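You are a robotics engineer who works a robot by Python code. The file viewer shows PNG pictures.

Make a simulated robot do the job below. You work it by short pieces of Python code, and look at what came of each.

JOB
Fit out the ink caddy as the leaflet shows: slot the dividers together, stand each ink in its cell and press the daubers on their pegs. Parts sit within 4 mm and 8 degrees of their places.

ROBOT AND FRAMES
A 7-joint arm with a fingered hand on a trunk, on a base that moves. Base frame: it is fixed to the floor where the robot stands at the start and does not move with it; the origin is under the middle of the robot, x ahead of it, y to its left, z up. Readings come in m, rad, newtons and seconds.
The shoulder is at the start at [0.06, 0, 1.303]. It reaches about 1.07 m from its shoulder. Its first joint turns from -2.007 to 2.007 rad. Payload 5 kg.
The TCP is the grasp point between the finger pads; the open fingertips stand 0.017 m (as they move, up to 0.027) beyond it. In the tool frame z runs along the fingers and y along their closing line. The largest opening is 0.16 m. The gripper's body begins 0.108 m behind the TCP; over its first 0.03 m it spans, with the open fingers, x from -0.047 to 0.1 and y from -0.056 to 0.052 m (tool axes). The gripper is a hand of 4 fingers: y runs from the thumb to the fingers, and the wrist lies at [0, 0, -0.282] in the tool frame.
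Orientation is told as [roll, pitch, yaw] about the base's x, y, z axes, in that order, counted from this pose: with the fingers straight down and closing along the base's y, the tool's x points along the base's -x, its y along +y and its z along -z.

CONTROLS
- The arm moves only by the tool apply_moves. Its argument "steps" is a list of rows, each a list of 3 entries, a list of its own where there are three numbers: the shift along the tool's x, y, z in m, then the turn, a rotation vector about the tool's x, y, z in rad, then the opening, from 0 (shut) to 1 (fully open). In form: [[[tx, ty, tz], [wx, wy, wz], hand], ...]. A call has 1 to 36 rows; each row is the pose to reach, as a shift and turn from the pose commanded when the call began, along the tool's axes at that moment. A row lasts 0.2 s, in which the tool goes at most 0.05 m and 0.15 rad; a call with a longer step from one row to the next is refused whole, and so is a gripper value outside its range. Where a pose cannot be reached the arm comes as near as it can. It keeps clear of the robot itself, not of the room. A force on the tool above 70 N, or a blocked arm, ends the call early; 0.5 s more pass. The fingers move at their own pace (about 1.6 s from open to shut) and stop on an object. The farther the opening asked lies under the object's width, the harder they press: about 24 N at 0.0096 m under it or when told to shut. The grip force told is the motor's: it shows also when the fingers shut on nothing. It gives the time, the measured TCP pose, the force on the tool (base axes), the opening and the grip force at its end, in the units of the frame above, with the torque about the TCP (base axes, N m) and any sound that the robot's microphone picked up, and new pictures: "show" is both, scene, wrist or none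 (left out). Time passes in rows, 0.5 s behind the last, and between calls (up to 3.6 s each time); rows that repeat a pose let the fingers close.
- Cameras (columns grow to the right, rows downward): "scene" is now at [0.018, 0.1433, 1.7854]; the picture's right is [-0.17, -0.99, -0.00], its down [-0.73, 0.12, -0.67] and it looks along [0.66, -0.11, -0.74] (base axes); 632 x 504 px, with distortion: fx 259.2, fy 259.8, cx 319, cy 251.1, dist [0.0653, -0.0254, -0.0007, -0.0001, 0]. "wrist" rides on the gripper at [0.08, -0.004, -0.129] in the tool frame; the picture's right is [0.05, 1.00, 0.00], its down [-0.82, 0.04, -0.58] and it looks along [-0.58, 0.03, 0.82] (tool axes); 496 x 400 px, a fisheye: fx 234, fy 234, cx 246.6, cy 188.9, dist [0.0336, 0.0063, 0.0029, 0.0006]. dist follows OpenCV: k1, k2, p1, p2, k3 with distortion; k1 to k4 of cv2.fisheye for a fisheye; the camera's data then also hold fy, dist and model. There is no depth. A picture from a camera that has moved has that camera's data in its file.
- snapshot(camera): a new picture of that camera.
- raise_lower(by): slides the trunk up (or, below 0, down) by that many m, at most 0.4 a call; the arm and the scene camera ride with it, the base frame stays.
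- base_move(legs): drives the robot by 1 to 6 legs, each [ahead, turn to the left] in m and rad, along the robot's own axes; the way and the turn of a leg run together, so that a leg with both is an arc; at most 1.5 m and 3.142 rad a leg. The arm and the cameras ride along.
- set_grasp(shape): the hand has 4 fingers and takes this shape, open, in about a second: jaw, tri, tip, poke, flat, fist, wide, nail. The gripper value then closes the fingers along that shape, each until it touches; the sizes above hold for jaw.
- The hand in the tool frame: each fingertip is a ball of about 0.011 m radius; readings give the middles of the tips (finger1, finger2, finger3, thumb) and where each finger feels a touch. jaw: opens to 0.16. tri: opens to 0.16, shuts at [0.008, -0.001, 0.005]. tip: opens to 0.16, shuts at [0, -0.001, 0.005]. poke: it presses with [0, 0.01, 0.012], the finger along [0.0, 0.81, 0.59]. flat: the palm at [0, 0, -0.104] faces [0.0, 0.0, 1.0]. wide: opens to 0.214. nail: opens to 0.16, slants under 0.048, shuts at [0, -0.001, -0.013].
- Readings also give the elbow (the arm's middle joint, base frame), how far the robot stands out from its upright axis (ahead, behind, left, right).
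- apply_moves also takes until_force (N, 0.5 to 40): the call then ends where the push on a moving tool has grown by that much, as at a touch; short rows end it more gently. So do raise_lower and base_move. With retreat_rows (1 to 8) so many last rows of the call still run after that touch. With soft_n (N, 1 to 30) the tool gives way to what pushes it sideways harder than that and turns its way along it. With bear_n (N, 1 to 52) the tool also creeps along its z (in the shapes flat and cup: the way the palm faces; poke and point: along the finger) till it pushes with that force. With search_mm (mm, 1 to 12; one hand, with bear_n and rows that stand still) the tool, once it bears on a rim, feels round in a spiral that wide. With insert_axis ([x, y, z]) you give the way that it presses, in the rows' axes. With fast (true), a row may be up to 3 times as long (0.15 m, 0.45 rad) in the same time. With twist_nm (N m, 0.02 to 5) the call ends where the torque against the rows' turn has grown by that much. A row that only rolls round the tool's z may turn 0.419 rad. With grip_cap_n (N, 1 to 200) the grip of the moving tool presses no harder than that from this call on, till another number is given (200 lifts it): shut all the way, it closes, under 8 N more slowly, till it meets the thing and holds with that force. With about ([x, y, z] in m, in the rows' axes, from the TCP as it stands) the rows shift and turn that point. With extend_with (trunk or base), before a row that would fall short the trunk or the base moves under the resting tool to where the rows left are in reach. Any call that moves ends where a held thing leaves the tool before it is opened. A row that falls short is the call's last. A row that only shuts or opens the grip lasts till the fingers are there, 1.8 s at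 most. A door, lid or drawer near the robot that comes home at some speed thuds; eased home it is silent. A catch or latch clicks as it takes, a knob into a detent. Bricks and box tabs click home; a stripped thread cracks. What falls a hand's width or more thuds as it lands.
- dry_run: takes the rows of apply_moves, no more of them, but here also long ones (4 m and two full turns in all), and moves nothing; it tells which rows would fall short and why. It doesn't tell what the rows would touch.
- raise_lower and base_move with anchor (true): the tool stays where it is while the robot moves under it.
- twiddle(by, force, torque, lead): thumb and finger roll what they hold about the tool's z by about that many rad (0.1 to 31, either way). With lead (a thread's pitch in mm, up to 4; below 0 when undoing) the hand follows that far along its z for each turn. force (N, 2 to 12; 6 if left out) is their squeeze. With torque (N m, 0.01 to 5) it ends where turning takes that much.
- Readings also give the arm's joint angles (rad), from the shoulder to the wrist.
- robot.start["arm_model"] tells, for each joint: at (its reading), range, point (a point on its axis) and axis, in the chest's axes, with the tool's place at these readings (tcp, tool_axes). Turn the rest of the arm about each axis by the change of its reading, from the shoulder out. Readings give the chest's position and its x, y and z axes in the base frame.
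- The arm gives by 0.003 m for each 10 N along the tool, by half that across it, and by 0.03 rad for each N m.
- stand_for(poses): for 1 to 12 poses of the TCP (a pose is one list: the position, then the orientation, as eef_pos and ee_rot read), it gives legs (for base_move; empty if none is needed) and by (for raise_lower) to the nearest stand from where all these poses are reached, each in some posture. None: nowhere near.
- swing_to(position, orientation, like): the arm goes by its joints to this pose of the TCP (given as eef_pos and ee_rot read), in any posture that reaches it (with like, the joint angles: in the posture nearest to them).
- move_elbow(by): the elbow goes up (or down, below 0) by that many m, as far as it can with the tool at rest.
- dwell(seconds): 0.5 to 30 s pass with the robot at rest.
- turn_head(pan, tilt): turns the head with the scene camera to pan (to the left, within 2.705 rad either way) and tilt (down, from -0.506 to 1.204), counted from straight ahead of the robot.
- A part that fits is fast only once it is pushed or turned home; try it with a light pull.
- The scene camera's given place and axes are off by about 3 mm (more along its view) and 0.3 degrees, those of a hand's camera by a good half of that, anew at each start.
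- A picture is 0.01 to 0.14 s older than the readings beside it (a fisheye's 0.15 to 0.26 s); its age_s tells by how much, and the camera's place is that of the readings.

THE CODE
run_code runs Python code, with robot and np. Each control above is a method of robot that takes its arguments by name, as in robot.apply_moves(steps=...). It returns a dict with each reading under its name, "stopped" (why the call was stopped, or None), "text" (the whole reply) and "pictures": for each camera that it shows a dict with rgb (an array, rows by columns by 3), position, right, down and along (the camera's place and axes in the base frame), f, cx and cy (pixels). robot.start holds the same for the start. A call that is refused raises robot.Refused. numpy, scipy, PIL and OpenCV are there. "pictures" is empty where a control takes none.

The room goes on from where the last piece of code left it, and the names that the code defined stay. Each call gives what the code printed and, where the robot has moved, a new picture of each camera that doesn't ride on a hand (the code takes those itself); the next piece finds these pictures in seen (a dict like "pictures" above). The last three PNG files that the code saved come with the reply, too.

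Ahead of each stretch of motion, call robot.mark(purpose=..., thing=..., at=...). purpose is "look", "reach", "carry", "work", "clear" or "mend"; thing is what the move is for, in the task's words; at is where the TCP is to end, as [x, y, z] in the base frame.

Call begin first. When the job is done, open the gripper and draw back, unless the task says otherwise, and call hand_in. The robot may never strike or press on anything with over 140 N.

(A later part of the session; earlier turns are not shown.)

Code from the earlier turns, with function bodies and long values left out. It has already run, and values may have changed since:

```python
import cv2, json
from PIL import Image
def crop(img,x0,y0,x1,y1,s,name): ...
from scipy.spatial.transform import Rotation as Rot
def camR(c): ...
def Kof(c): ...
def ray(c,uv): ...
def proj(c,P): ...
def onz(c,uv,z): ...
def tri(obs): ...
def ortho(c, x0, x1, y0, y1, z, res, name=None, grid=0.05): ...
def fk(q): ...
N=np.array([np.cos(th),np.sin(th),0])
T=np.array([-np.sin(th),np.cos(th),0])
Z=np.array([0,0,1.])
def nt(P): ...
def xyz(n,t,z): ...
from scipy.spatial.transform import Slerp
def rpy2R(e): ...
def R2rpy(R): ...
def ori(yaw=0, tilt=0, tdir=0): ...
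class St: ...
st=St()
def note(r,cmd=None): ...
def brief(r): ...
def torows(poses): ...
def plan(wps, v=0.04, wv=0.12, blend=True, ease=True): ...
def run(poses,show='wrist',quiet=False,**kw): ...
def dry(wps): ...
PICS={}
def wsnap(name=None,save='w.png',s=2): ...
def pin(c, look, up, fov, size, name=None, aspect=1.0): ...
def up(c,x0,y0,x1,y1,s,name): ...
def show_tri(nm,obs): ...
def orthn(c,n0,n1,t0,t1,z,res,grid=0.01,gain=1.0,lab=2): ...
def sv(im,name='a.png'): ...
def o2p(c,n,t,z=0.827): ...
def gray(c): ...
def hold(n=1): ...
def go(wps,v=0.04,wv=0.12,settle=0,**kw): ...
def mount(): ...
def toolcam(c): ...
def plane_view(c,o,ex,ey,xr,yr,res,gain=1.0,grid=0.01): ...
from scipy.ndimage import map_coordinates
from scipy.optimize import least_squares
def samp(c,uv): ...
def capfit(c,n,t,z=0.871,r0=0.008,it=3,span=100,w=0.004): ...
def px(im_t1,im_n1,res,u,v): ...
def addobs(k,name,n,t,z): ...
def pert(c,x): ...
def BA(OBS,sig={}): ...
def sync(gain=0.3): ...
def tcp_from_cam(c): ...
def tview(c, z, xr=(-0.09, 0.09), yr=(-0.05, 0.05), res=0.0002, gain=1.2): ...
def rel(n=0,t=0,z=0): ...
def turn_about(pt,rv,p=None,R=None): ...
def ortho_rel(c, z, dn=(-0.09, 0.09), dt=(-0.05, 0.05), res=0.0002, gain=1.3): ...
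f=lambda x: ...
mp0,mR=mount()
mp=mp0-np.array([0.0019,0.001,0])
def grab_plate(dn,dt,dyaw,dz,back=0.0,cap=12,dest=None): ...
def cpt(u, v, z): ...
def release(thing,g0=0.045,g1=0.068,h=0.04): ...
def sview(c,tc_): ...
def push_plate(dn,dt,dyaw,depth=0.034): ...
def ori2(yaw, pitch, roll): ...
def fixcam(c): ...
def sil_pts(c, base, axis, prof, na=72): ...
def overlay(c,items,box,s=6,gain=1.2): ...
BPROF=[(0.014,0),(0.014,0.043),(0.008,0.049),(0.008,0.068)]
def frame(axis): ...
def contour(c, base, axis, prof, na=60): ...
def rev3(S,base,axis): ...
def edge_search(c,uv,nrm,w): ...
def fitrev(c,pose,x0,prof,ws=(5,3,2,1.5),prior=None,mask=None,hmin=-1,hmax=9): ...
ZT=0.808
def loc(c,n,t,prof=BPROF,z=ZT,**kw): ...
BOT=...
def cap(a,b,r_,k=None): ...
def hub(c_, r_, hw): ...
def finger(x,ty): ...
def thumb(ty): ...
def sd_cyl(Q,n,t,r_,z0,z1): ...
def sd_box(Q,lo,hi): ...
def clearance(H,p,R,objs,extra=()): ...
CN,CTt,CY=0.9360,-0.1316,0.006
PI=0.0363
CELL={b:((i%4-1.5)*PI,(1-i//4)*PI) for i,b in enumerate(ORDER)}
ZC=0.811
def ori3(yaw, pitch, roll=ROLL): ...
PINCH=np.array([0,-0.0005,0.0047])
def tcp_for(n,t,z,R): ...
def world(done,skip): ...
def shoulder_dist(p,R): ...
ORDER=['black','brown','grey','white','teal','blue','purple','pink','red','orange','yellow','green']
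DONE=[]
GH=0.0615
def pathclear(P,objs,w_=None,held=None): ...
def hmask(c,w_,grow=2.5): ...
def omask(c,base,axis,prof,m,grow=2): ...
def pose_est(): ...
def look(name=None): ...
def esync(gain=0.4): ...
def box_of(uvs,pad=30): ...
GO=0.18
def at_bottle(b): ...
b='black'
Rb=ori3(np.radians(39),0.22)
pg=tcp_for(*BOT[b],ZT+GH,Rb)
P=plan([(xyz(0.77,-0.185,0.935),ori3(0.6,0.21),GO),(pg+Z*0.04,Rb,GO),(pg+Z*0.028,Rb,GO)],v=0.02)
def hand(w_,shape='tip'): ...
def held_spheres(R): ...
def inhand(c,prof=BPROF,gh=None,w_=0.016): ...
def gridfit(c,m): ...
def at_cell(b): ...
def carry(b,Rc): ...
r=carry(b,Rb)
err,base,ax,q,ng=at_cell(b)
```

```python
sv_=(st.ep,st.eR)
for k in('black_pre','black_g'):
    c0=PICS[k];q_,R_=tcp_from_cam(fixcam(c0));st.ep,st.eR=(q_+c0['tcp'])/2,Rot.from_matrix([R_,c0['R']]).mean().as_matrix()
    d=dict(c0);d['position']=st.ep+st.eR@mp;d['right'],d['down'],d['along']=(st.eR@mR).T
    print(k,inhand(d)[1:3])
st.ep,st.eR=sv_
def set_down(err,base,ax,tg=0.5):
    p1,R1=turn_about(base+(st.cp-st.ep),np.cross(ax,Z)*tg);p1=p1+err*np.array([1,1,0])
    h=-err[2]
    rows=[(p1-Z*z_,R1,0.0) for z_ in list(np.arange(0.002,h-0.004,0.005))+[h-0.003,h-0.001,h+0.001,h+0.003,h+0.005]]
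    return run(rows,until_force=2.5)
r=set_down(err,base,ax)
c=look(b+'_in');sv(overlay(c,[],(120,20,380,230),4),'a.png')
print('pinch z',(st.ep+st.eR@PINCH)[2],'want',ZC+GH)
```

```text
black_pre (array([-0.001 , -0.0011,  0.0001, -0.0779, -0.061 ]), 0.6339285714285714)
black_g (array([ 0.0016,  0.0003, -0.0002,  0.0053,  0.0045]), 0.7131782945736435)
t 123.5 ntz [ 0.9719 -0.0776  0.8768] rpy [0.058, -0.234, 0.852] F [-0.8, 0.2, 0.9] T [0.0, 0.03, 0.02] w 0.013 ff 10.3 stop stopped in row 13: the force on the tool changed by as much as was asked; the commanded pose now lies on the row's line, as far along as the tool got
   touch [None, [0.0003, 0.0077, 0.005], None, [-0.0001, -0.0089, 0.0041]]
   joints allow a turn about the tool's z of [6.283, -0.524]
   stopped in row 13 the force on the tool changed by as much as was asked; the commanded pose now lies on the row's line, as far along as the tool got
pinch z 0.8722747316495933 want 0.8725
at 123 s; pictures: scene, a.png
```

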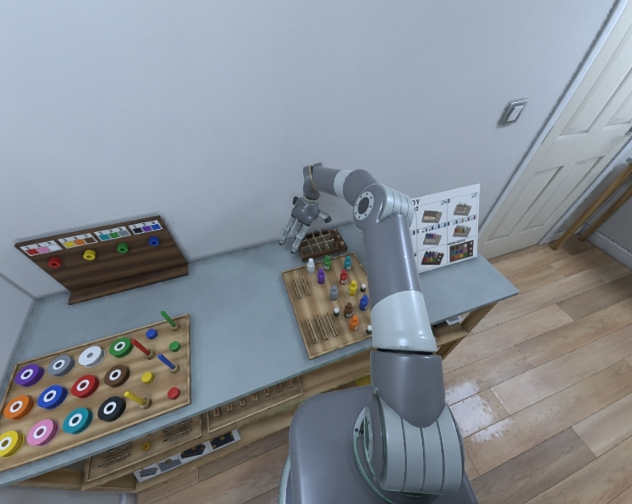

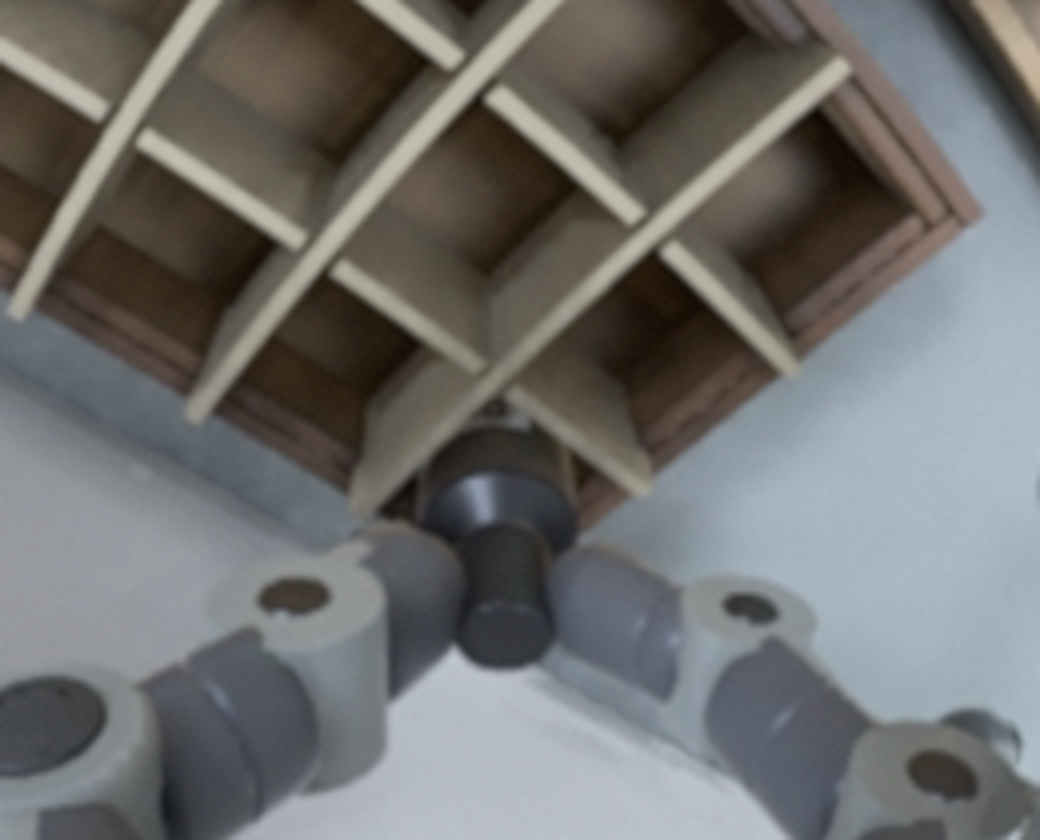

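```python
Hs=np.vstack([hand(0.016),hand(0.030)]);Hc=np.vstack([hand(0.016),hand(0.024)])
def choose(b):
    back=ORDER.index(b)<4;o=world(DONE,b);best=None
    for pit in((0.22,0.28) if back else (0.12,0.2)):
        cs=[]
        for yw in range(28,44,2):
            R=ori3(np.radians(yw),pit);cs.append((min(0.006,clearance(Hc,tcp_for(*nt(cpt(*CELL[b],0))[:2],ZC+GH,R),R,o)[0])-1e-6*yw,yw))
        cc,yc=max(cs)
        for yw in range(-30,46,2):
            R=ori3(np.radians(yw),pit);ct=clearance(Hs,tcp_for(*BOT[b],ZT+GH,R),R,o)[0]
            s=min(ct,0.008)*1000+cc*1000-0.05*abs(yw-yc)-2*pit
            if best is None or s>best[0]: best=(s,pit,yw,yc,ct,cc)
    print(b,'pitch %.2f tray yaw %d cell yaw %d clear %.4f %.4f'%best[1:])
    return ori3(np.radians(best[2]),best[1]),ori3(np.radians(best[3]),best[1])
def let_go(b):
    p0=st.cp.copy();robot.mark(purpose="clear",thing=b+" ink",at=list(p0+Z*0.03))
    r=run([(p0,st.cR,0.14),(p0+Z*0.003,st.cR,0.145),(p0+Z*0.012,st.cR,0.15),(p0+Z*0.028,st.cR,0.16)],quiet=True,show='none')
    DONE.append(b);assert r['stopped'] is None and 'touch' not in r,r['text']
def reach(b):
    Rg,Rc=choose(b);p0=st.cp.copy();pg=tcp_for(*BOT[b],ZT+GH,Rg)
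    robot.mark(purpose="reach",thing=b+" ink",at=list(pg))
    d=(pg-p0)*np.array([1,1,0]);u=d/np.linalg.norm(d)
    def at(p,z): return np.array([p[0],p[1],z])
    wp=[(at(p0+u*0.02,0.918),None,GO),(at(pg-u*0.025,0.918),Rg,GO),(pg+Z*0.032,Rg,GO),(pg+Z*0.022,Rg,GO)]
    P=plan(wp,v=0.038,ease=True)+[(pg+Z*h,Rg,GO) for h in(0.012,0.004,0,0)]
    cl=pathclear(P,world(DONE,None),0.03);print('path',cl,len(P));assert cl[0]>0.002
    t_=robot.dry_run(steps=torows(P))['text'];assert t_.startswith('every row'),t_
    r=run(P);print(r['joint angles'])
    return Rc
def pinch(b):
    err,q=at_bottle(b)
    assert np.abs(nt(err)).max()<0.004 and q>0.5 and 'touch' not in st.r
    p0=st.cp+err*np.array([1,1,0.6])
    r=run([(p0,st.cR,0.15),(p0,st.cR,0.0)],grip_cap_n=10)
    t_=r.get('touch');assert t_ and t_[1] and t_[3] and 0.010<r['width']<0.018
    esync(0.3)
esync(0.5)
let_go('black')
c=look('black_out');esync(0.5);sv(overlay(c,[],(120,20,380,230),4),'b.png')
b='brown';Rc=reach(b)
err,q=at_bottle(b)
```

```text
brown pitch 0.22 tray yaw 42 cell yaw 42 clear 0.0125 0.0060
path (np.float64(0.008022647767653452), 'brown') 16
t 128.8 ntz [ 0.5895 -0.1299  0.8742] rpy [0.063, -0.222, 0.898] F [-0.7, 0.1, -0.1] T [-0.01, -0.03, -0.02] w 0.0275 ff 0.1 stop None
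   joints allow a turn about the tool's z of [6.283, -1.047]
[0.929, 0.527, 0.752, 2.347, -0.449, 0.44, -2.527]
brown at [ 0.5907 -0.1323] fit 0.75 n 161 err ntz [-0.0006 -0.0024 -0.    ] tips [0.0005, 0.0245, 0.007] [0.0001, -0.0269, 0.0041]
at 129 s; pictures: scene, b.png, a.png
```

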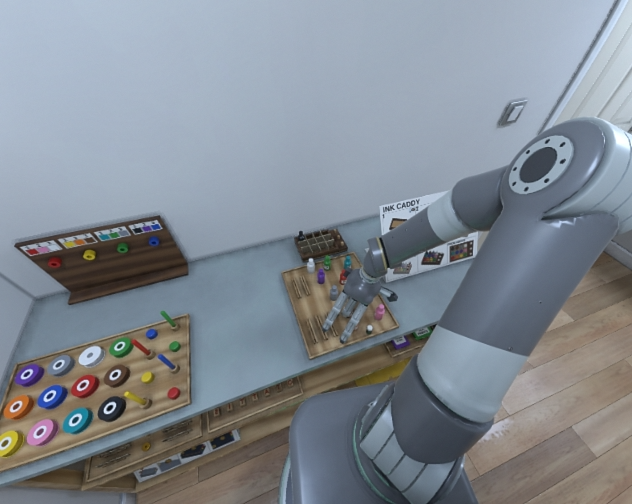

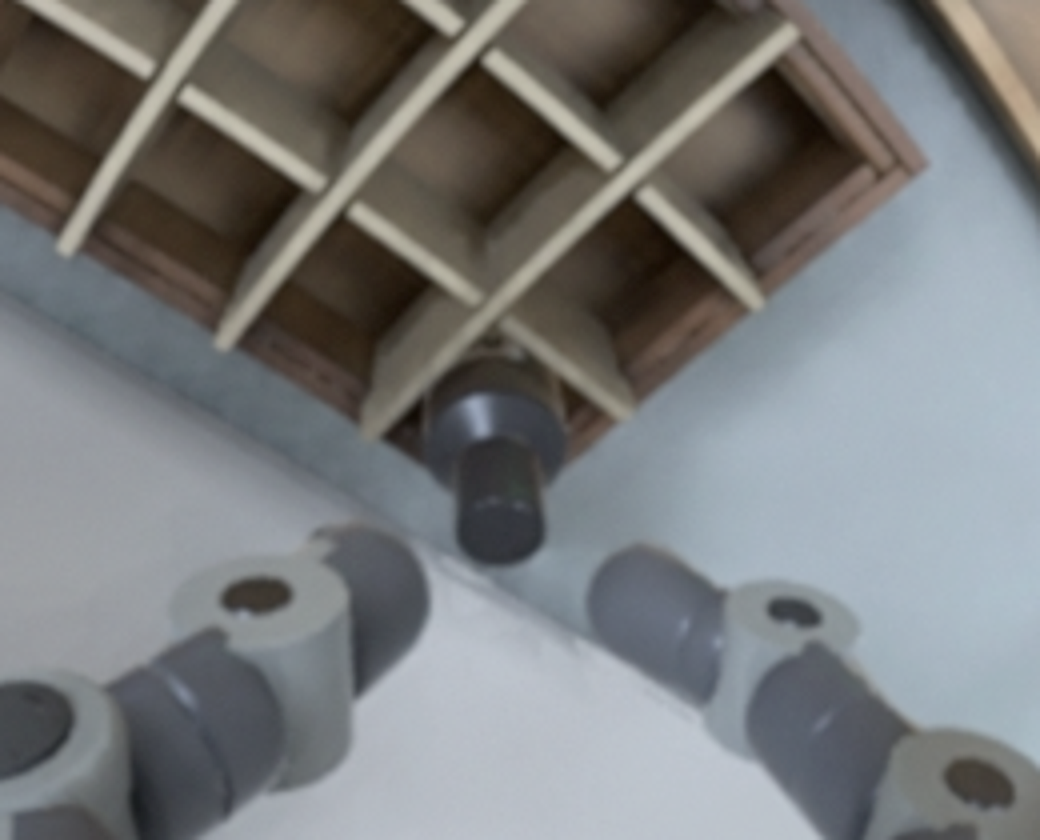

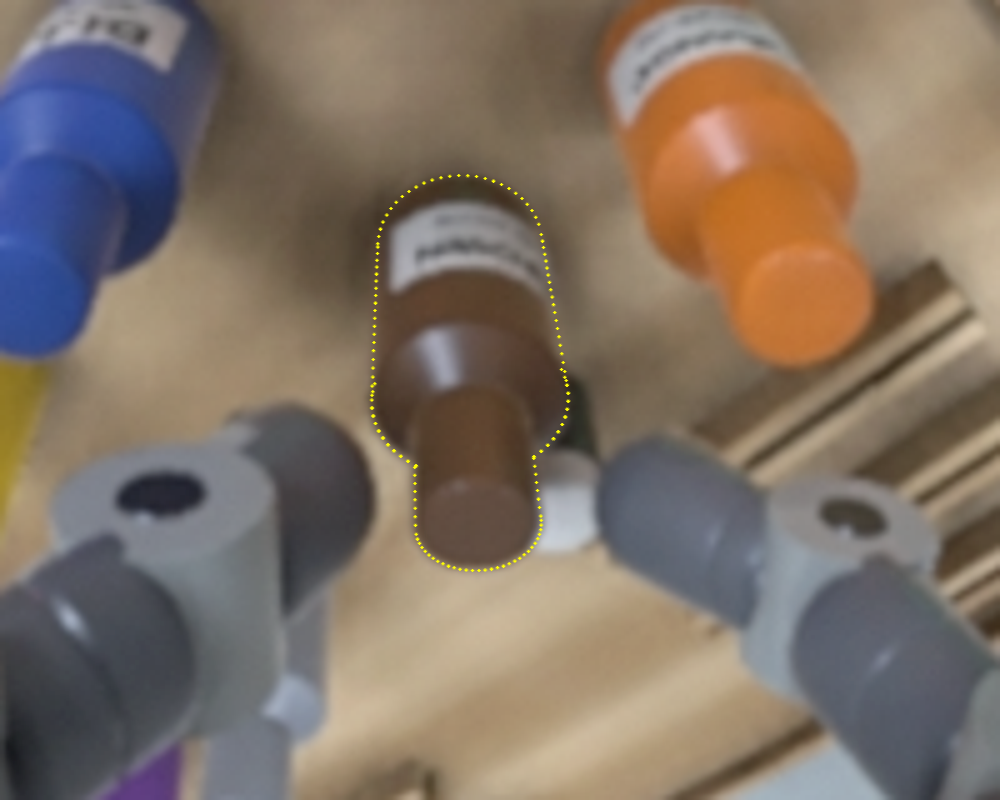

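```python
Rc=ori3(np.radians(40),0.22)
pinch(b)
r=carry(b,Rc)
err,base,ax,q,ng=at_cell(b)
```

```text
brown at [ 0.5907 -0.1323] fit 0.74 n 161 err ntz [-0.0006 -0.0024 -0.    ] tips [0.0005, 0.0245, 0.007] [0.0001, -0.0269, 0.0041]
t 130.5 ntz [ 0.5904 -0.1319  0.8747] rpy [0.063, -0.222, 0.897] F [0.2, -0.1, 0.1] T [-0.01, -0.01, -0.02] w 0.0131 ff 10.0 stop None
   touch [None, [-0.0015, 0.0076, 0.0052], None, [-0.0005, -0.0089, 0.0035]]
   joints allow a turn about the tool's z of [6.283, -1.047]
path (np.float64(0.004000021955780265), 'grid') 16
t 134.3 ntz [ 0.972  -0.1148  0.9192] rpy [0.058, -0.22, 0.872] F [0.0, -0.2, -0.3] T [-0.04, 0.0, 0.03] w 0.013 ff 10.3 stop None
   mean force [-0.2, 0.29, -0.22]
   touch [None, [-0.0015, 0.0065, 0.0063], None, [-0.0004, -0.0085, 0.0041]]
   joints allow a turn about the tool's z of [6.283, -0.349]
brown in hand [ 0.001  -0.0003  0.0004  0.0133  0.0094] fit 0.59 grid [0.0023 0.0005 0.0043] (93, 110) base z 0.8526 err [ 0.0011  0.0022 -0.0416]
at 134 s; pictures: scene, a.png
```

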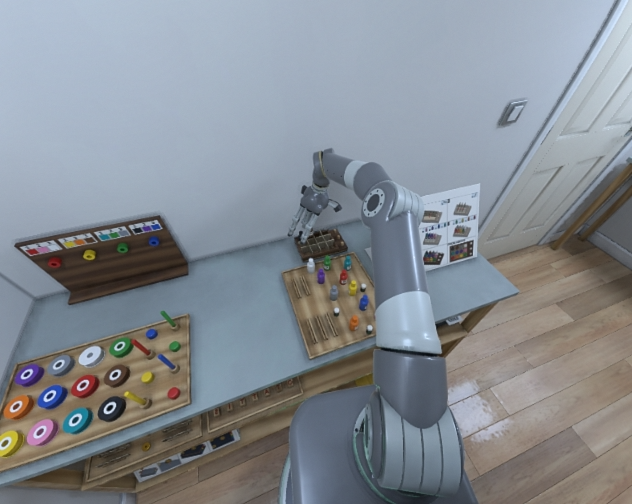

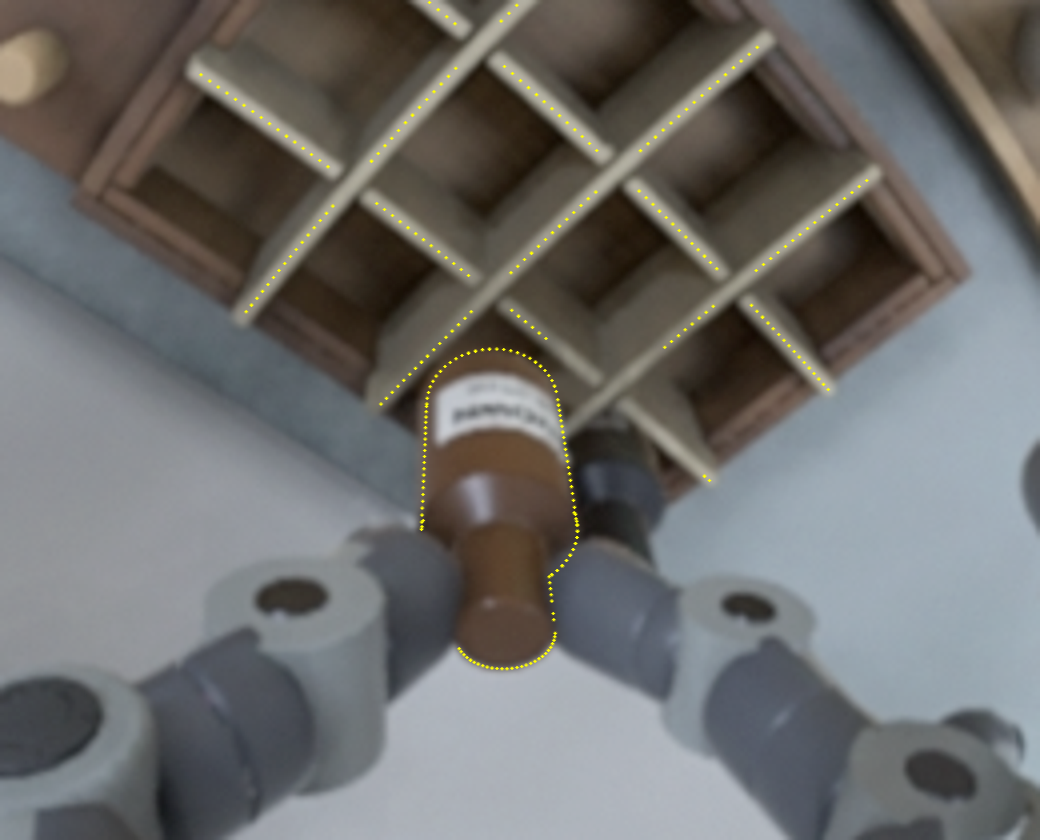

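```python
def seated(b):
    c=look(b+'_in');z=(st.ep+st.eR@PINCH)[2];print('pinch z %.4f want %.4f'%(z,ZC+GH))
    sv(overlay(c,[],(120,20,380,230),4),'b.png')
    assert abs(z-ZC-GH)<0.003
    esync(0.4)
def cycle(b,nb,err,base,ax):
    r=set_down(err,base,ax);seated(b);let_go(b)
    c=look(b+'_out');esync(0.4);sv(overlay(c,[],(120,20,380,230),4),'b.png')
    Rc=reach(nb)
    if ORDER.index(nb)<4: Rc=ori3(np.radians(40),0.22)
    pinch(nb);carry(nb,Rc)
    return at_cell(nb)
err,base,ax,q,ng=cycle('brown','grey',err,base,ax)
```

```text
t 137.3 ntz [ 0.9712 -0.1128  0.8781] rpy [0.065, -0.23, 0.87] F [0.7, -0.4, 2.5] T [0.0, 0.05, 0.0] w 0.0131 ff 10.1 stop stopped in row 12: the force on the tool changed by as much as was asked; the commanded pose now lies on the row's line, as far along as the tool got
   touch [None, [-0.0006, 0.0079, 0.0058], None, [-0.0013, -0.0092, 0.0036]]
   joints allow a turn about the tool's z of [6.283, -0.349]
   stopped in row 12 the force on the tool changed by as much as was asked; the commanded pose now lies on the row's line, as far along as the tool got
pinch z 0.8731 want 0.8725
grey pitch 0.22 tray yaw 42 cell yaw 42 clear 0.0203 0.0060
path (np.float64(0.008022647767653462), 'grey') 14
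t 142.2 ntz [ 0.6699 -0.1098  0.8724] rpy [0.058, -0.218, 0.903] F [0.7, 0.6, 0.4] T [0.0, 0.02, 0.03] w 0.0281 ff 0.1 stop None
   joints allow a turn about the tool's z of [6.283, -1.047]
[0.747, 0.639, 0.724, 2.143, -0.567, 0.539, -2.374]
grey at [ 0.67   -0.1115] fit 0.86 n 165 err ntz [-0.001  -0.002   0.0015] tips [-0.0001, 0.0246, 0.0075] [-0.0003, -0.0271, 0.0038]
t 143.9 ntz [ 0.6703 -0.1125  0.8731] rpy [0.058, -0.22, 0.902] F [-0.4, 0.0, -0.6] T [0.0, -0.02, 0.0] w 0.0137 ff 10.2 stop None
   touch [None, [0.0, 0.0063, 0.0052], None, [-0.0003, -0.0087, 0.0031]]
   joints allow a turn about the tool's z of [6.283, -1.047]
path (np.float64(0.004000015291268545), 'grid') 14
t 147.3 ntz [ 0.9711 -0.1497  0.918 ] rpy [0.057, -0.222, 0.866] F [-0.4, 0.4, -0.3] T [0.02, -0.05, -0.02] w 0.0133 ff 9.8 stop None
   mean force [0.2, 0.24, -0.48]
   touch [None, [0.0005, 0.0072, 0.0057], None, [0.0, -0.0089, 0.0038]]
   joints allow a turn about the tool's z of [6.283, -0.349]
grey in hand [-0.0034 -0.0051  0.0074 -0.0315 -0.0373] fit 0.83 grid [0.002  0.0011 0.0034] (80, 94) base z 0.8598 err [ 0.0031  0.0041 -0.0488]
at 147 s; pictures: scene, b.png, a.png
```

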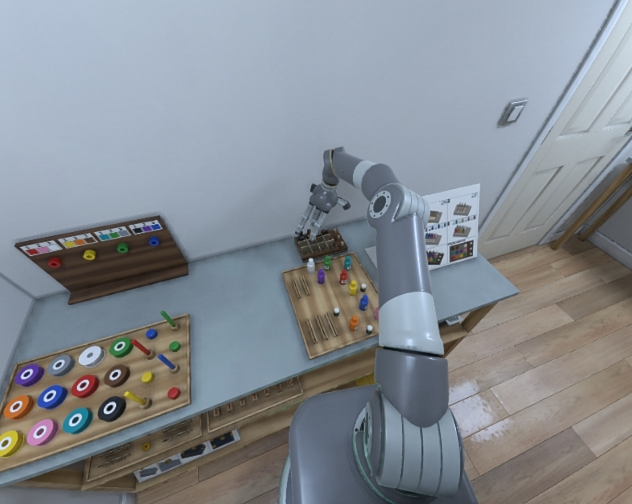

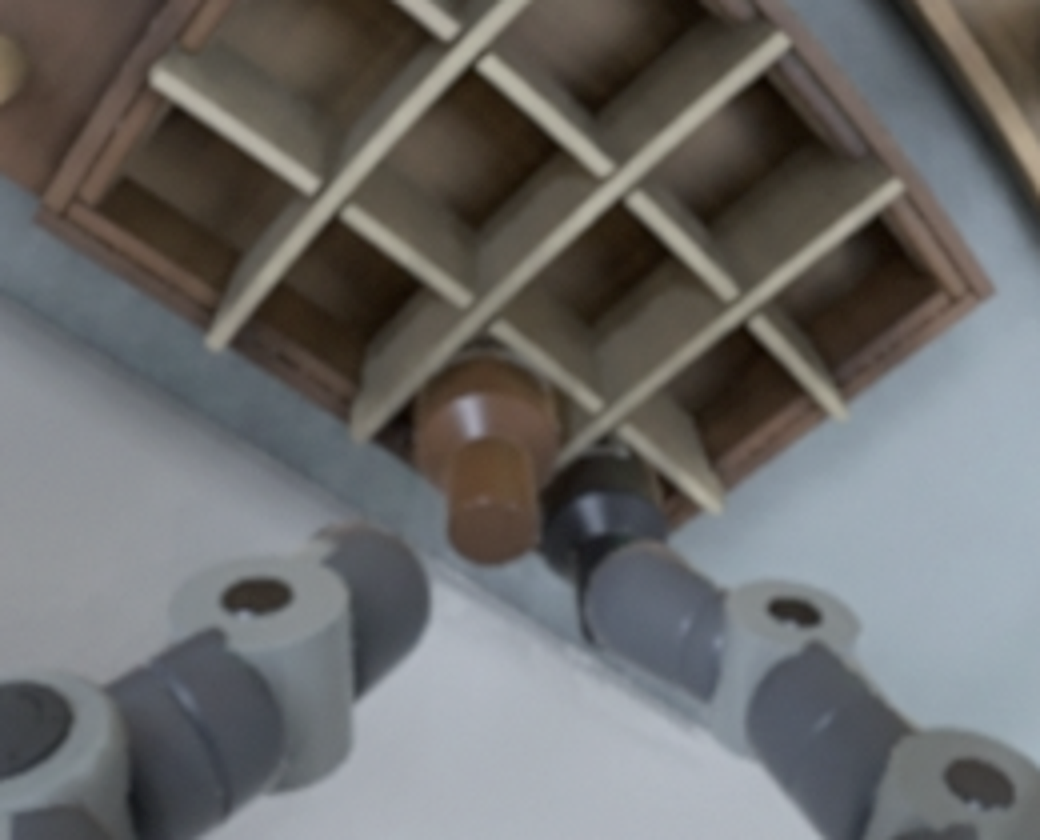

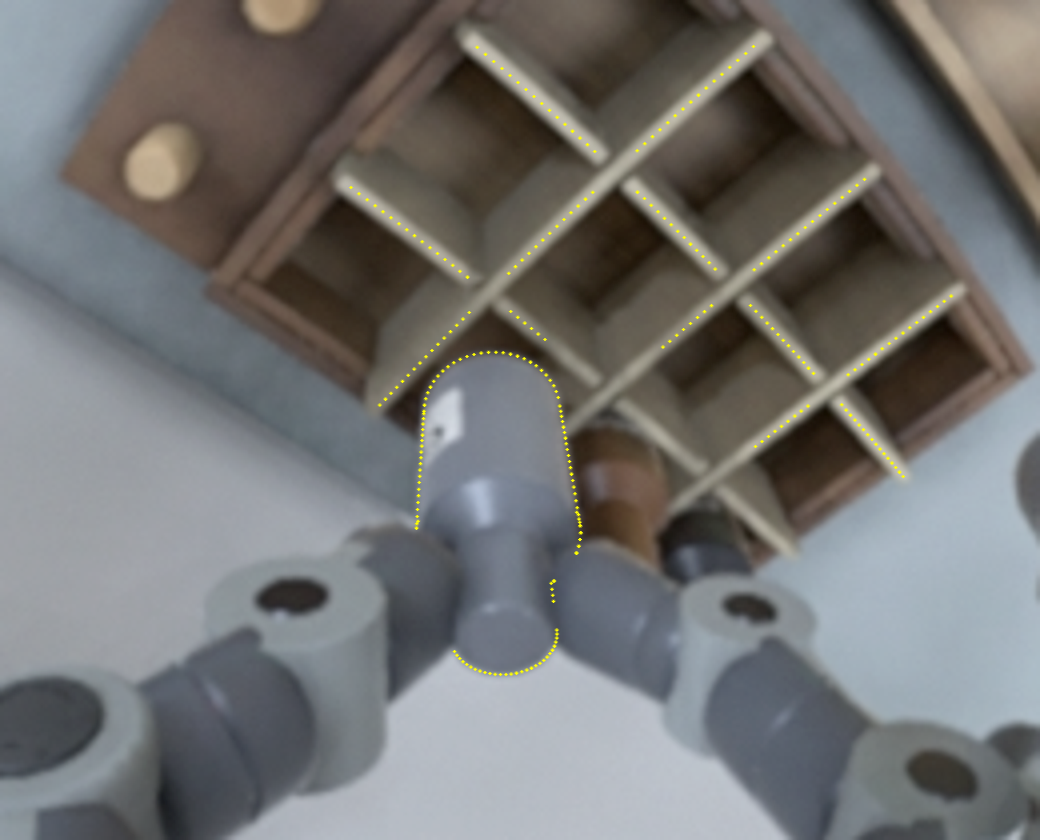

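```python
def fitrev(c,pose,x0,prof,ws=(5,3,2,1.5),prior=None,mask=None,hmin=-1,hmax=9):
    x=np.r_[np.array(x0,float),0.0]
    for w_ in ws:
        S,nrm,wt=contour(c,*pose(x[:-1]),prof)
        uv=proj(c,rev3(S,*pose(x[:-1])))
        ok=(uv[:,0]>3)&(uv[:,0]<492)&(uv[:,1]>3)&(uv[:,1]<396)&(S[:,1]>=hmin)&(S[:,1]<=hmax)
        if mask is not None: ok&=mask[uv[:,1].clip(0,399).astype(int),uv[:,0].clip(0,495).astype(int)]==0
        S,nrm,wt,uv=S[ok],nrm[ok],wt[ok],uv[ok]
        d,g=edge_search(c,uv,nrm,w_);E=uv+d[:,None]*nrm;wt=wt*np.clip(g/15,0,1);fs=0.35*w_**0.7
        def raw(y): return np.sum((proj(c,rev3(S,*pose(y[:-1])))-E)*nrm,1)+y[-1]*1000
        def f(y):
            e=wt*raw(y);e=np.sign(e)*fs*np.sqrt(np.log1p((e/fs)**2))
            return np.r_[e,y[-1]*1000/0.5,[] if prior is None else prior(y[:-1])]
        x=least_squares(f,x,x_scale=1e-3).x
    return x[:-1],float(np.mean(np.abs(raw(x))<0.6)),proj(c,rev3(S,*pose(x[:-1])))
def inhand(c,prof=BPROF,gh=None,w_=0.016):
    gh=GH if gh is None else gh
    pc=st.ep+st.eR@PINCH
    def pose(x):
        ax=Z+x[2]*N+x[3]*T;ax/=np.linalg.norm(ax);return pc+xyz(x[0],x[1],0)-ax*gh,ax
    m=hmask(c,w_,1.5)
    x,q,uv=fitrev(c,pose,np.zeros(4),prof,ws=(4,2.5,1.5,1.5),mask=m,prior=lambda y:np.r_[y[0]/0.004,y[1]/0.004,y[2]/0.05,y[3]/0.05])
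    return pose(x),x,q,uv,m
err,base,ax,q,ng=at_cell('grey')
```

```text
grey in hand [ 0.0019  0.0003  0.0051 -0.0013] fit 0.74 grid [0.002  0.0011 0.0033] (81, 94) base z 0.8524 err [ 0.0001  0.0009 -0.0414]
at 147 s; pictures: a.png
```

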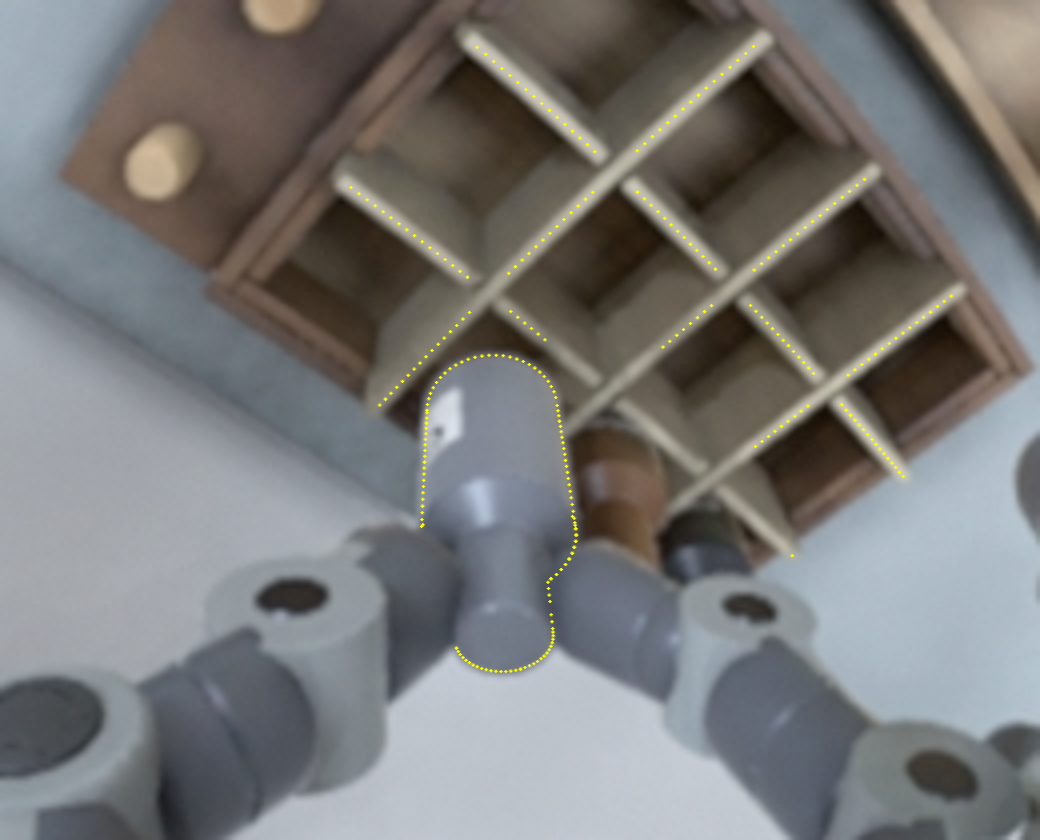

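```python
CN,CTt,CY=0.9368,-0.1306,0.009
err,base,ax,q,ng=cycle('grey','white',err,base,ax)
```

```text
t 150.4 ntz [ 0.9716 -0.1498  0.8757] rpy [0.054, -0.224, 0.866] F [-1.3, 0.1, 2.2] T [0.03, -0.02, 0.0] w 0.0132 ff 9.8 stop stopped in row 13: the force on the tool changed by as much as was asked; the commanded pose now lies on the row's line, as far along as the tool got
   touch [None, [-0.0005, 0.0089, 0.005], None, [-0.0002, -0.0089, 0.0032]]
   joints allow a turn about the tool's z of [6.283, -0.349]
   stopped in row 13 the force on the tool changed by as much as was asked; the commanded pose now lies on the row's line, as far along as the tool got
pinch z 0.8712 want 0.8725
white pitch 0.28 tray yaw 42 cell yaw 42 clear 0.0253 0.0060
path (np.float64(0.008022754076714999), 'white') 11
t 154.7 ntz [ 0.8164 -0.0695  0.8742] rpy [0.058, -0.278, 0.903] F [0.6, -0.2, 0.3] T [-0.02, 0.01, 0.0] w 0.0279 ff 0.0 stop None
   joints allow a turn about the tool's z of [6.283, -0.873]
[0.525, 0.855, 0.705, 1.728, -0.632, 0.717, -2.356]
white at [ 0.8164 -0.0705] fit 0.77 n 168 err ntz [-0.0008 -0.0018 -0.0003] tips [-0.0006, 0.0252, 0.0066] [0.0005, -0.0269, 0.0034]
t 156.4 ntz [ 0.8145 -0.0719  0.8738] rpy [0.058, -0.278, 0.903] F [-0.1, 0.1, -0.1] T [0.0, -0.03, -0.03] w 0.0141 ff 10.1 stop None
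   touch [None, [-0.0016, 0.0082, 0.0063], None, [-0.0012, -0.009, 0.0044]]
   joints allow a turn about the tool's z of [6.283, -0.873]
path (np.float64(0.004087353086059743), 'grid') 10
t 158.9 ntz [ 0.9734 -0.1857  0.9173] rpy [0.068, -0.216, 0.869] F [0.6, -0.4, 0.1] T [0.01, 0.0, 0.01] w 0.0136 ff 9.5 stop None
   mean force [-0.05, 0.03, -0.64]
   touch [None, [-0.0008, 0.0087, 0.0056], None, [-0.0002, -0.0092, 0.0058]]
   joints allow a turn about the tool's z of [6.283, -0.175]
white in hand [-0.0001 -0.001   0.0133 -0.0007] fit 0.76 grid [ 0.001  -0.0002  0.0001] (65, 52) base z 0.8514 err [ 0.0017  0.001  -0.0404]
at 159 s; pictures: scene, b.png, a.png
```

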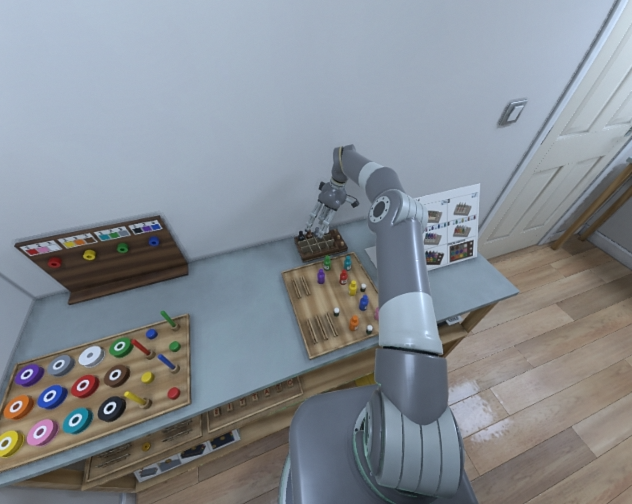

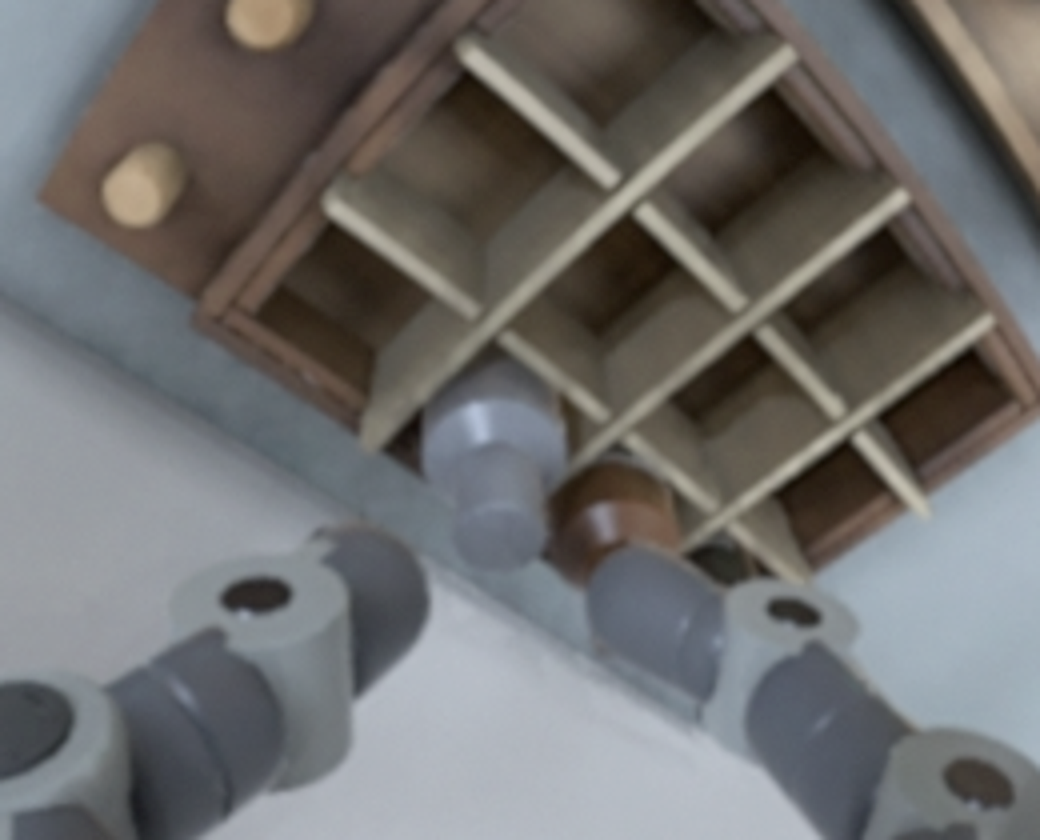

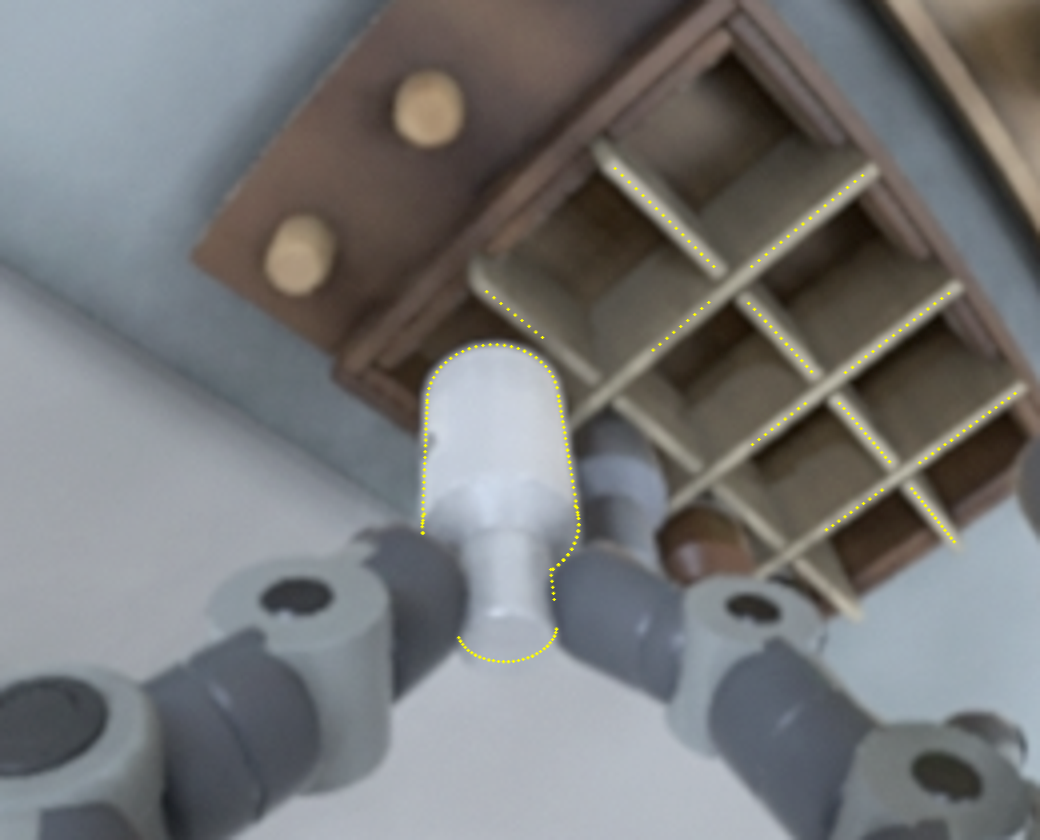

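```python
def stretch(c,box,s=8):
    x0,y0,x1,y1=box;a=c['rgb'][y0:y1,x0:x1].astype(float)
    a=np.array(Image.fromarray(a.astype(np.uint8)).resize(((x1-x0)*s,(y1-y0)*s),Image.BICUBIC)).astype(float)
    lo,hi=np.percentile(a,30),np.percentile(a,99.5);return ((a-lo)/(hi-lo)*255).clip(0,255).astype(np.uint8)
box=(215,95,275,200)
sv(np.hstack([stretch(PICS[k],box,7) for k in('white_pre','white_hov','grey_hov')]),'a.png')
```

```text
at 159 s; pictures: a.png
```

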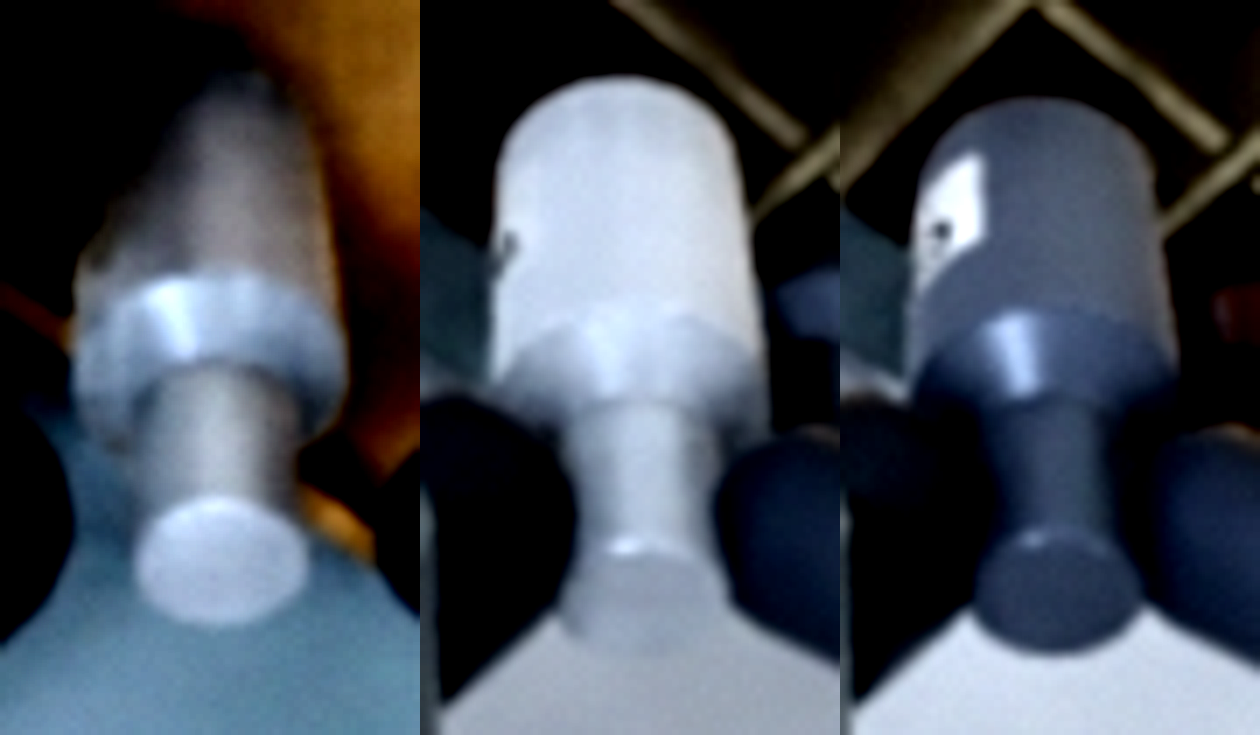

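```python
ax=Z+0.055*(np.cos(0.7)*N+np.sin(0.7)*T);ax/=np.linalg.norm(ax)
def cycle(b,nb,err,base,ax,tg=0.5):
    r=set_down(err,base,ax,tg);seated(b);let_go(b)
    c=look(b+'_out');esync(0.4);sv(overlay(c,[],(120,20,380,230),4),'b.png')
    Rc=reach(nb);pinch(nb);carry(nb,Rc)
    return at_cell(nb)
err,base,ax,q,ng=cycle('white','teal',err,base,ax,0.9)
```

```text
t 161.8 ntz [ 0.9716 -0.1868  0.8782] rpy [0.063, -0.272, 0.869] F [0.0, -0.1, 0.6] T [0.0, -0.01, 0.04] w 0.0137 ff 10.1 stop stopped in row 12: the force on the tool changed by as much as was asked; the commanded pose now lies on the row's line, as far along as the tool got
   touch [None, [-0.0011, 0.0083, 0.006], None, [-0.0007, -0.0098, 0.0055]]
   joints allow a turn about the tool's z of [6.283, -0.175]
   stopped in row 12 the force on the tool changed by as much as was asked; the commanded pose now lies on the row's line, as far along as the tool got
pinch z 0.8730 want 0.8725
teal pitch 0.20 tray yaw 36 cell yaw 28 clear 0.0091 0.0024
path (np.float64(0.008022617612211375), 'teal') 11
t 166.3 ntz [ 0.7804 -0.2122  0.8734] rpy [0.06, -0.195, 0.792] F [0.4, 0.1, -0.3] T [-0.01, 0.01, 0.02] w 0.0287 ff 0.1 stop None
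   joints allow a turn about the tool's z of [6.283, -0.698]
[0.696, 0.843, 0.648, 1.686, -0.634, 0.834, -2.513]
teal at [ 0.7817 -0.2124] fit 0.75 n 161 err ntz [ 0.0005 -0.0013  0.0005] tips [0.0, 0.0248, 0.0065] [-0.0002, -0.0264, 0.0032]
t 168.0 ntz [ 0.7805 -0.2126  0.8742] rpy [0.06, -0.195, 0.792] F [-0.8, -0.1, 0.3] T [0.02, -0.02, 0.03] w 0.014 ff 9.8 stop None
   touch [None, [0.0, 0.0082, 0.0051], None, [0.0, -0.0087, 0.0035]]
   joints allow a turn about the tool's z of [6.283, -0.698]
path (np.float64(0.004000049213825864), 'grid') 11
t 170.8 ntz [ 0.9364 -0.0762  0.9177] rpy [0.055, -0.2, 0.665] F [-0.6, -0.2, -0.8] T [0.02, 0.01, 0.03] w 0.0139 ff 10.2 stop None
   mean force [0.13, 0.15, 0.27]
   touch [None, [-0.0005, 0.0082, 0.0048], None, [-0.0004, -0.0087, 0.0046]]
   joints allow a turn about the tool's z of [6.283, -0.873]
teal in hand [ 0.0002 -0.0012  0.0008 -0.0036] fit 0.81 grid [ 0.0005 -0.0012  0.0008] (61, 67) base z 0.8514 err [-0.0005 -0.0009 -0.0404]
at 171 s; pictures: scene, b.png, a.png
```

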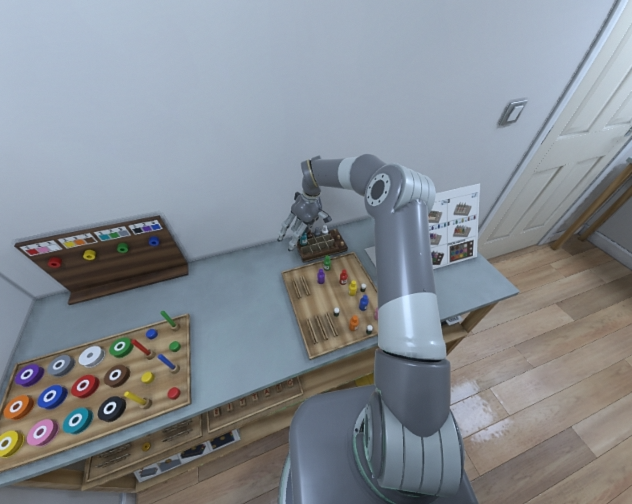

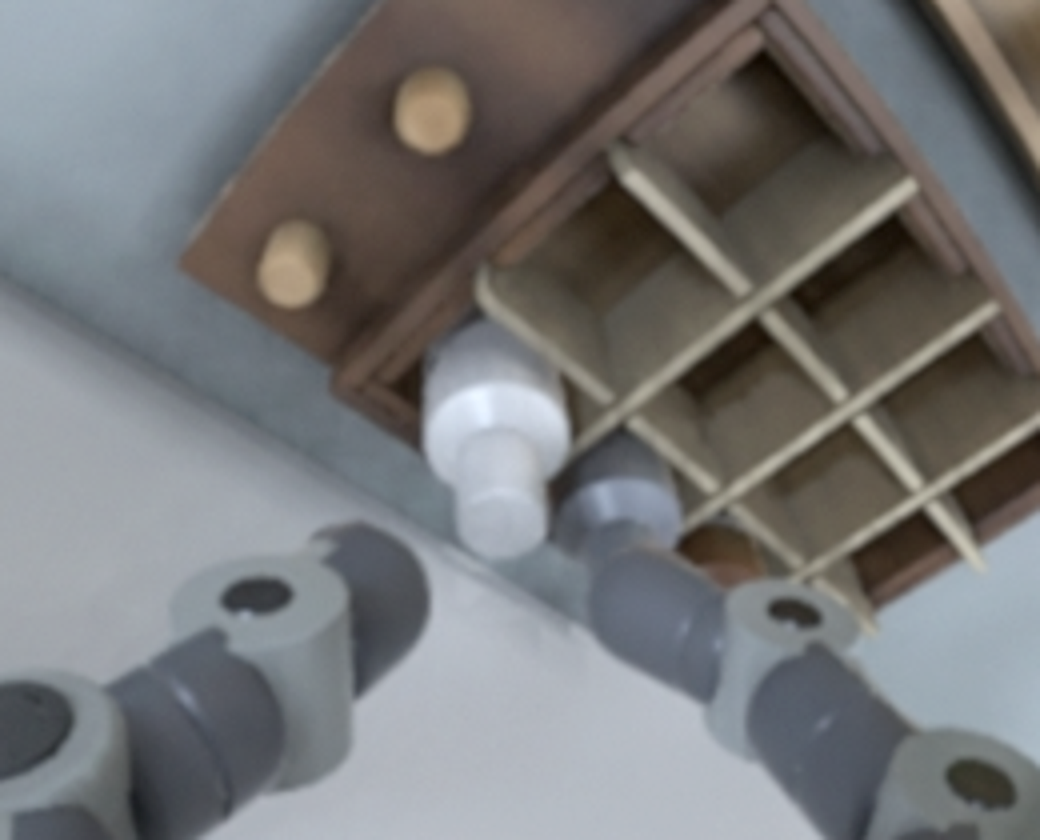

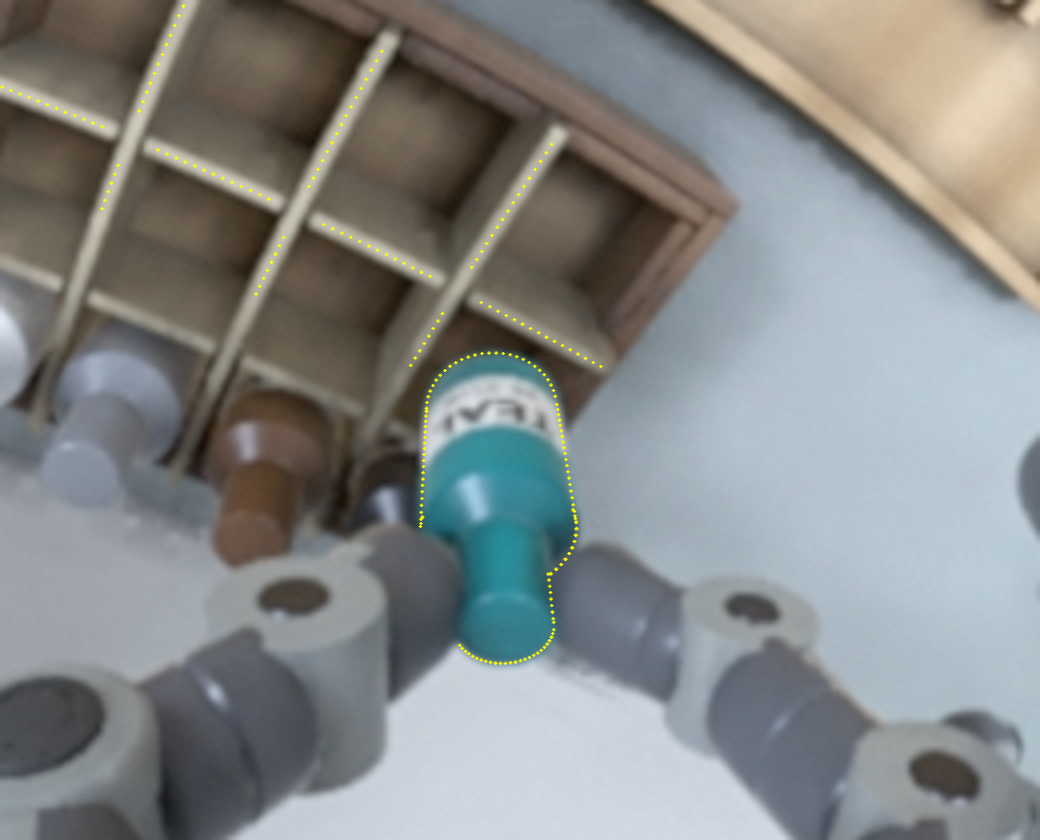

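```python
err,base,ax,q,ng=cycle('teal','blue',err,base,ax)
```

```text
t 173.5 ntz [ 0.9349 -0.0775  0.8781] rpy [0.055, -0.2, 0.665] F [1.4, -0.3, 0.1] T [0.0, 0.02, -0.01] w 0.0138 ff 10.2 stop stopped in row 11: the force on the tool changed by as much as was asked; the commanded pose now lies on the row's line, as far along as the tool got
   touch [None, [0.0004, 0.0081, 0.0053], None, [-0.0005, -0.0091, 0.0029]]
   joints allow a turn about the tool's z of [6.283, -0.873]
   stopped in row 11 the force on the tool changed by as much as was asked; the commanded pose now lies on the row's line, as far along as the tool got
pinch z 0.8734 want 0.8725
blue pitch 0.20 tray yaw 34 cell yaw 34 clear 0.0088 0.0022
path (np.float64(0.008022617612211416), 'blue') 16
t 178.9 ntz [ 0.5973 -0.1924  0.8737] rpy [0.062, -0.196, 0.755] F [0.1, -0.3, -0.5] T [0.0, 0.01, 0.02] w 0.0291 ff 0.0 stop None
   joints allow a turn about the tool's z of [6.283, -0.873]
[1.012, 0.564, 0.733, 2.262, -0.522, 0.506, -2.468]
blue at [ 0.5982 -0.1966] fit 0.87 n 157 err ntz [-0.0001 -0.0035  0.0001] tips [0.0, 0.0248, 0.0066] [0.0001, -0.0265, 0.0045]
t 180.3 ntz [ 0.5966 -0.1964  0.8754] rpy [0.059, -0.197, 0.752] F [0.3, -0.1, 0.3] T [-0.01, -0.02, -0.02] w 0.0135 ff 10.0 stop None
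   touch [None, [-0.001, 0.0068, 0.0061], None, [0.0, -0.0091, 0.0043]]
   joints allow a turn about the tool's z of [6.283, -0.873]
path (np.float64(0.004000034720164481), 'grid') 15
t 183.8 ntz [ 0.9341 -0.1147  0.9188] rpy [0.065, -0.201, 0.761] F [0.9, -1.0, 0.2] T [-0.02, 0.0, -0.02] w 0.0122 ff 10.4 stop None
   mean force [0.18, -0.01, -0.73]
   touch [None, [-0.0007, 0.0083, 0.0054], None, [0.0, -0.0087, 0.0039]]
   joints allow a turn about the tool's z of [6.283, -0.698]
blue in hand [ 0.0011 -0.0002  0.0091 -0.0111] fit 0.68 grid [ 0.0007 -0.0009  0.0018] (40, 59) base z 0.8527 err [ 0.0012  0.0002 -0.0417]
at 184 s; pictures: scene, b.png, a.png
```

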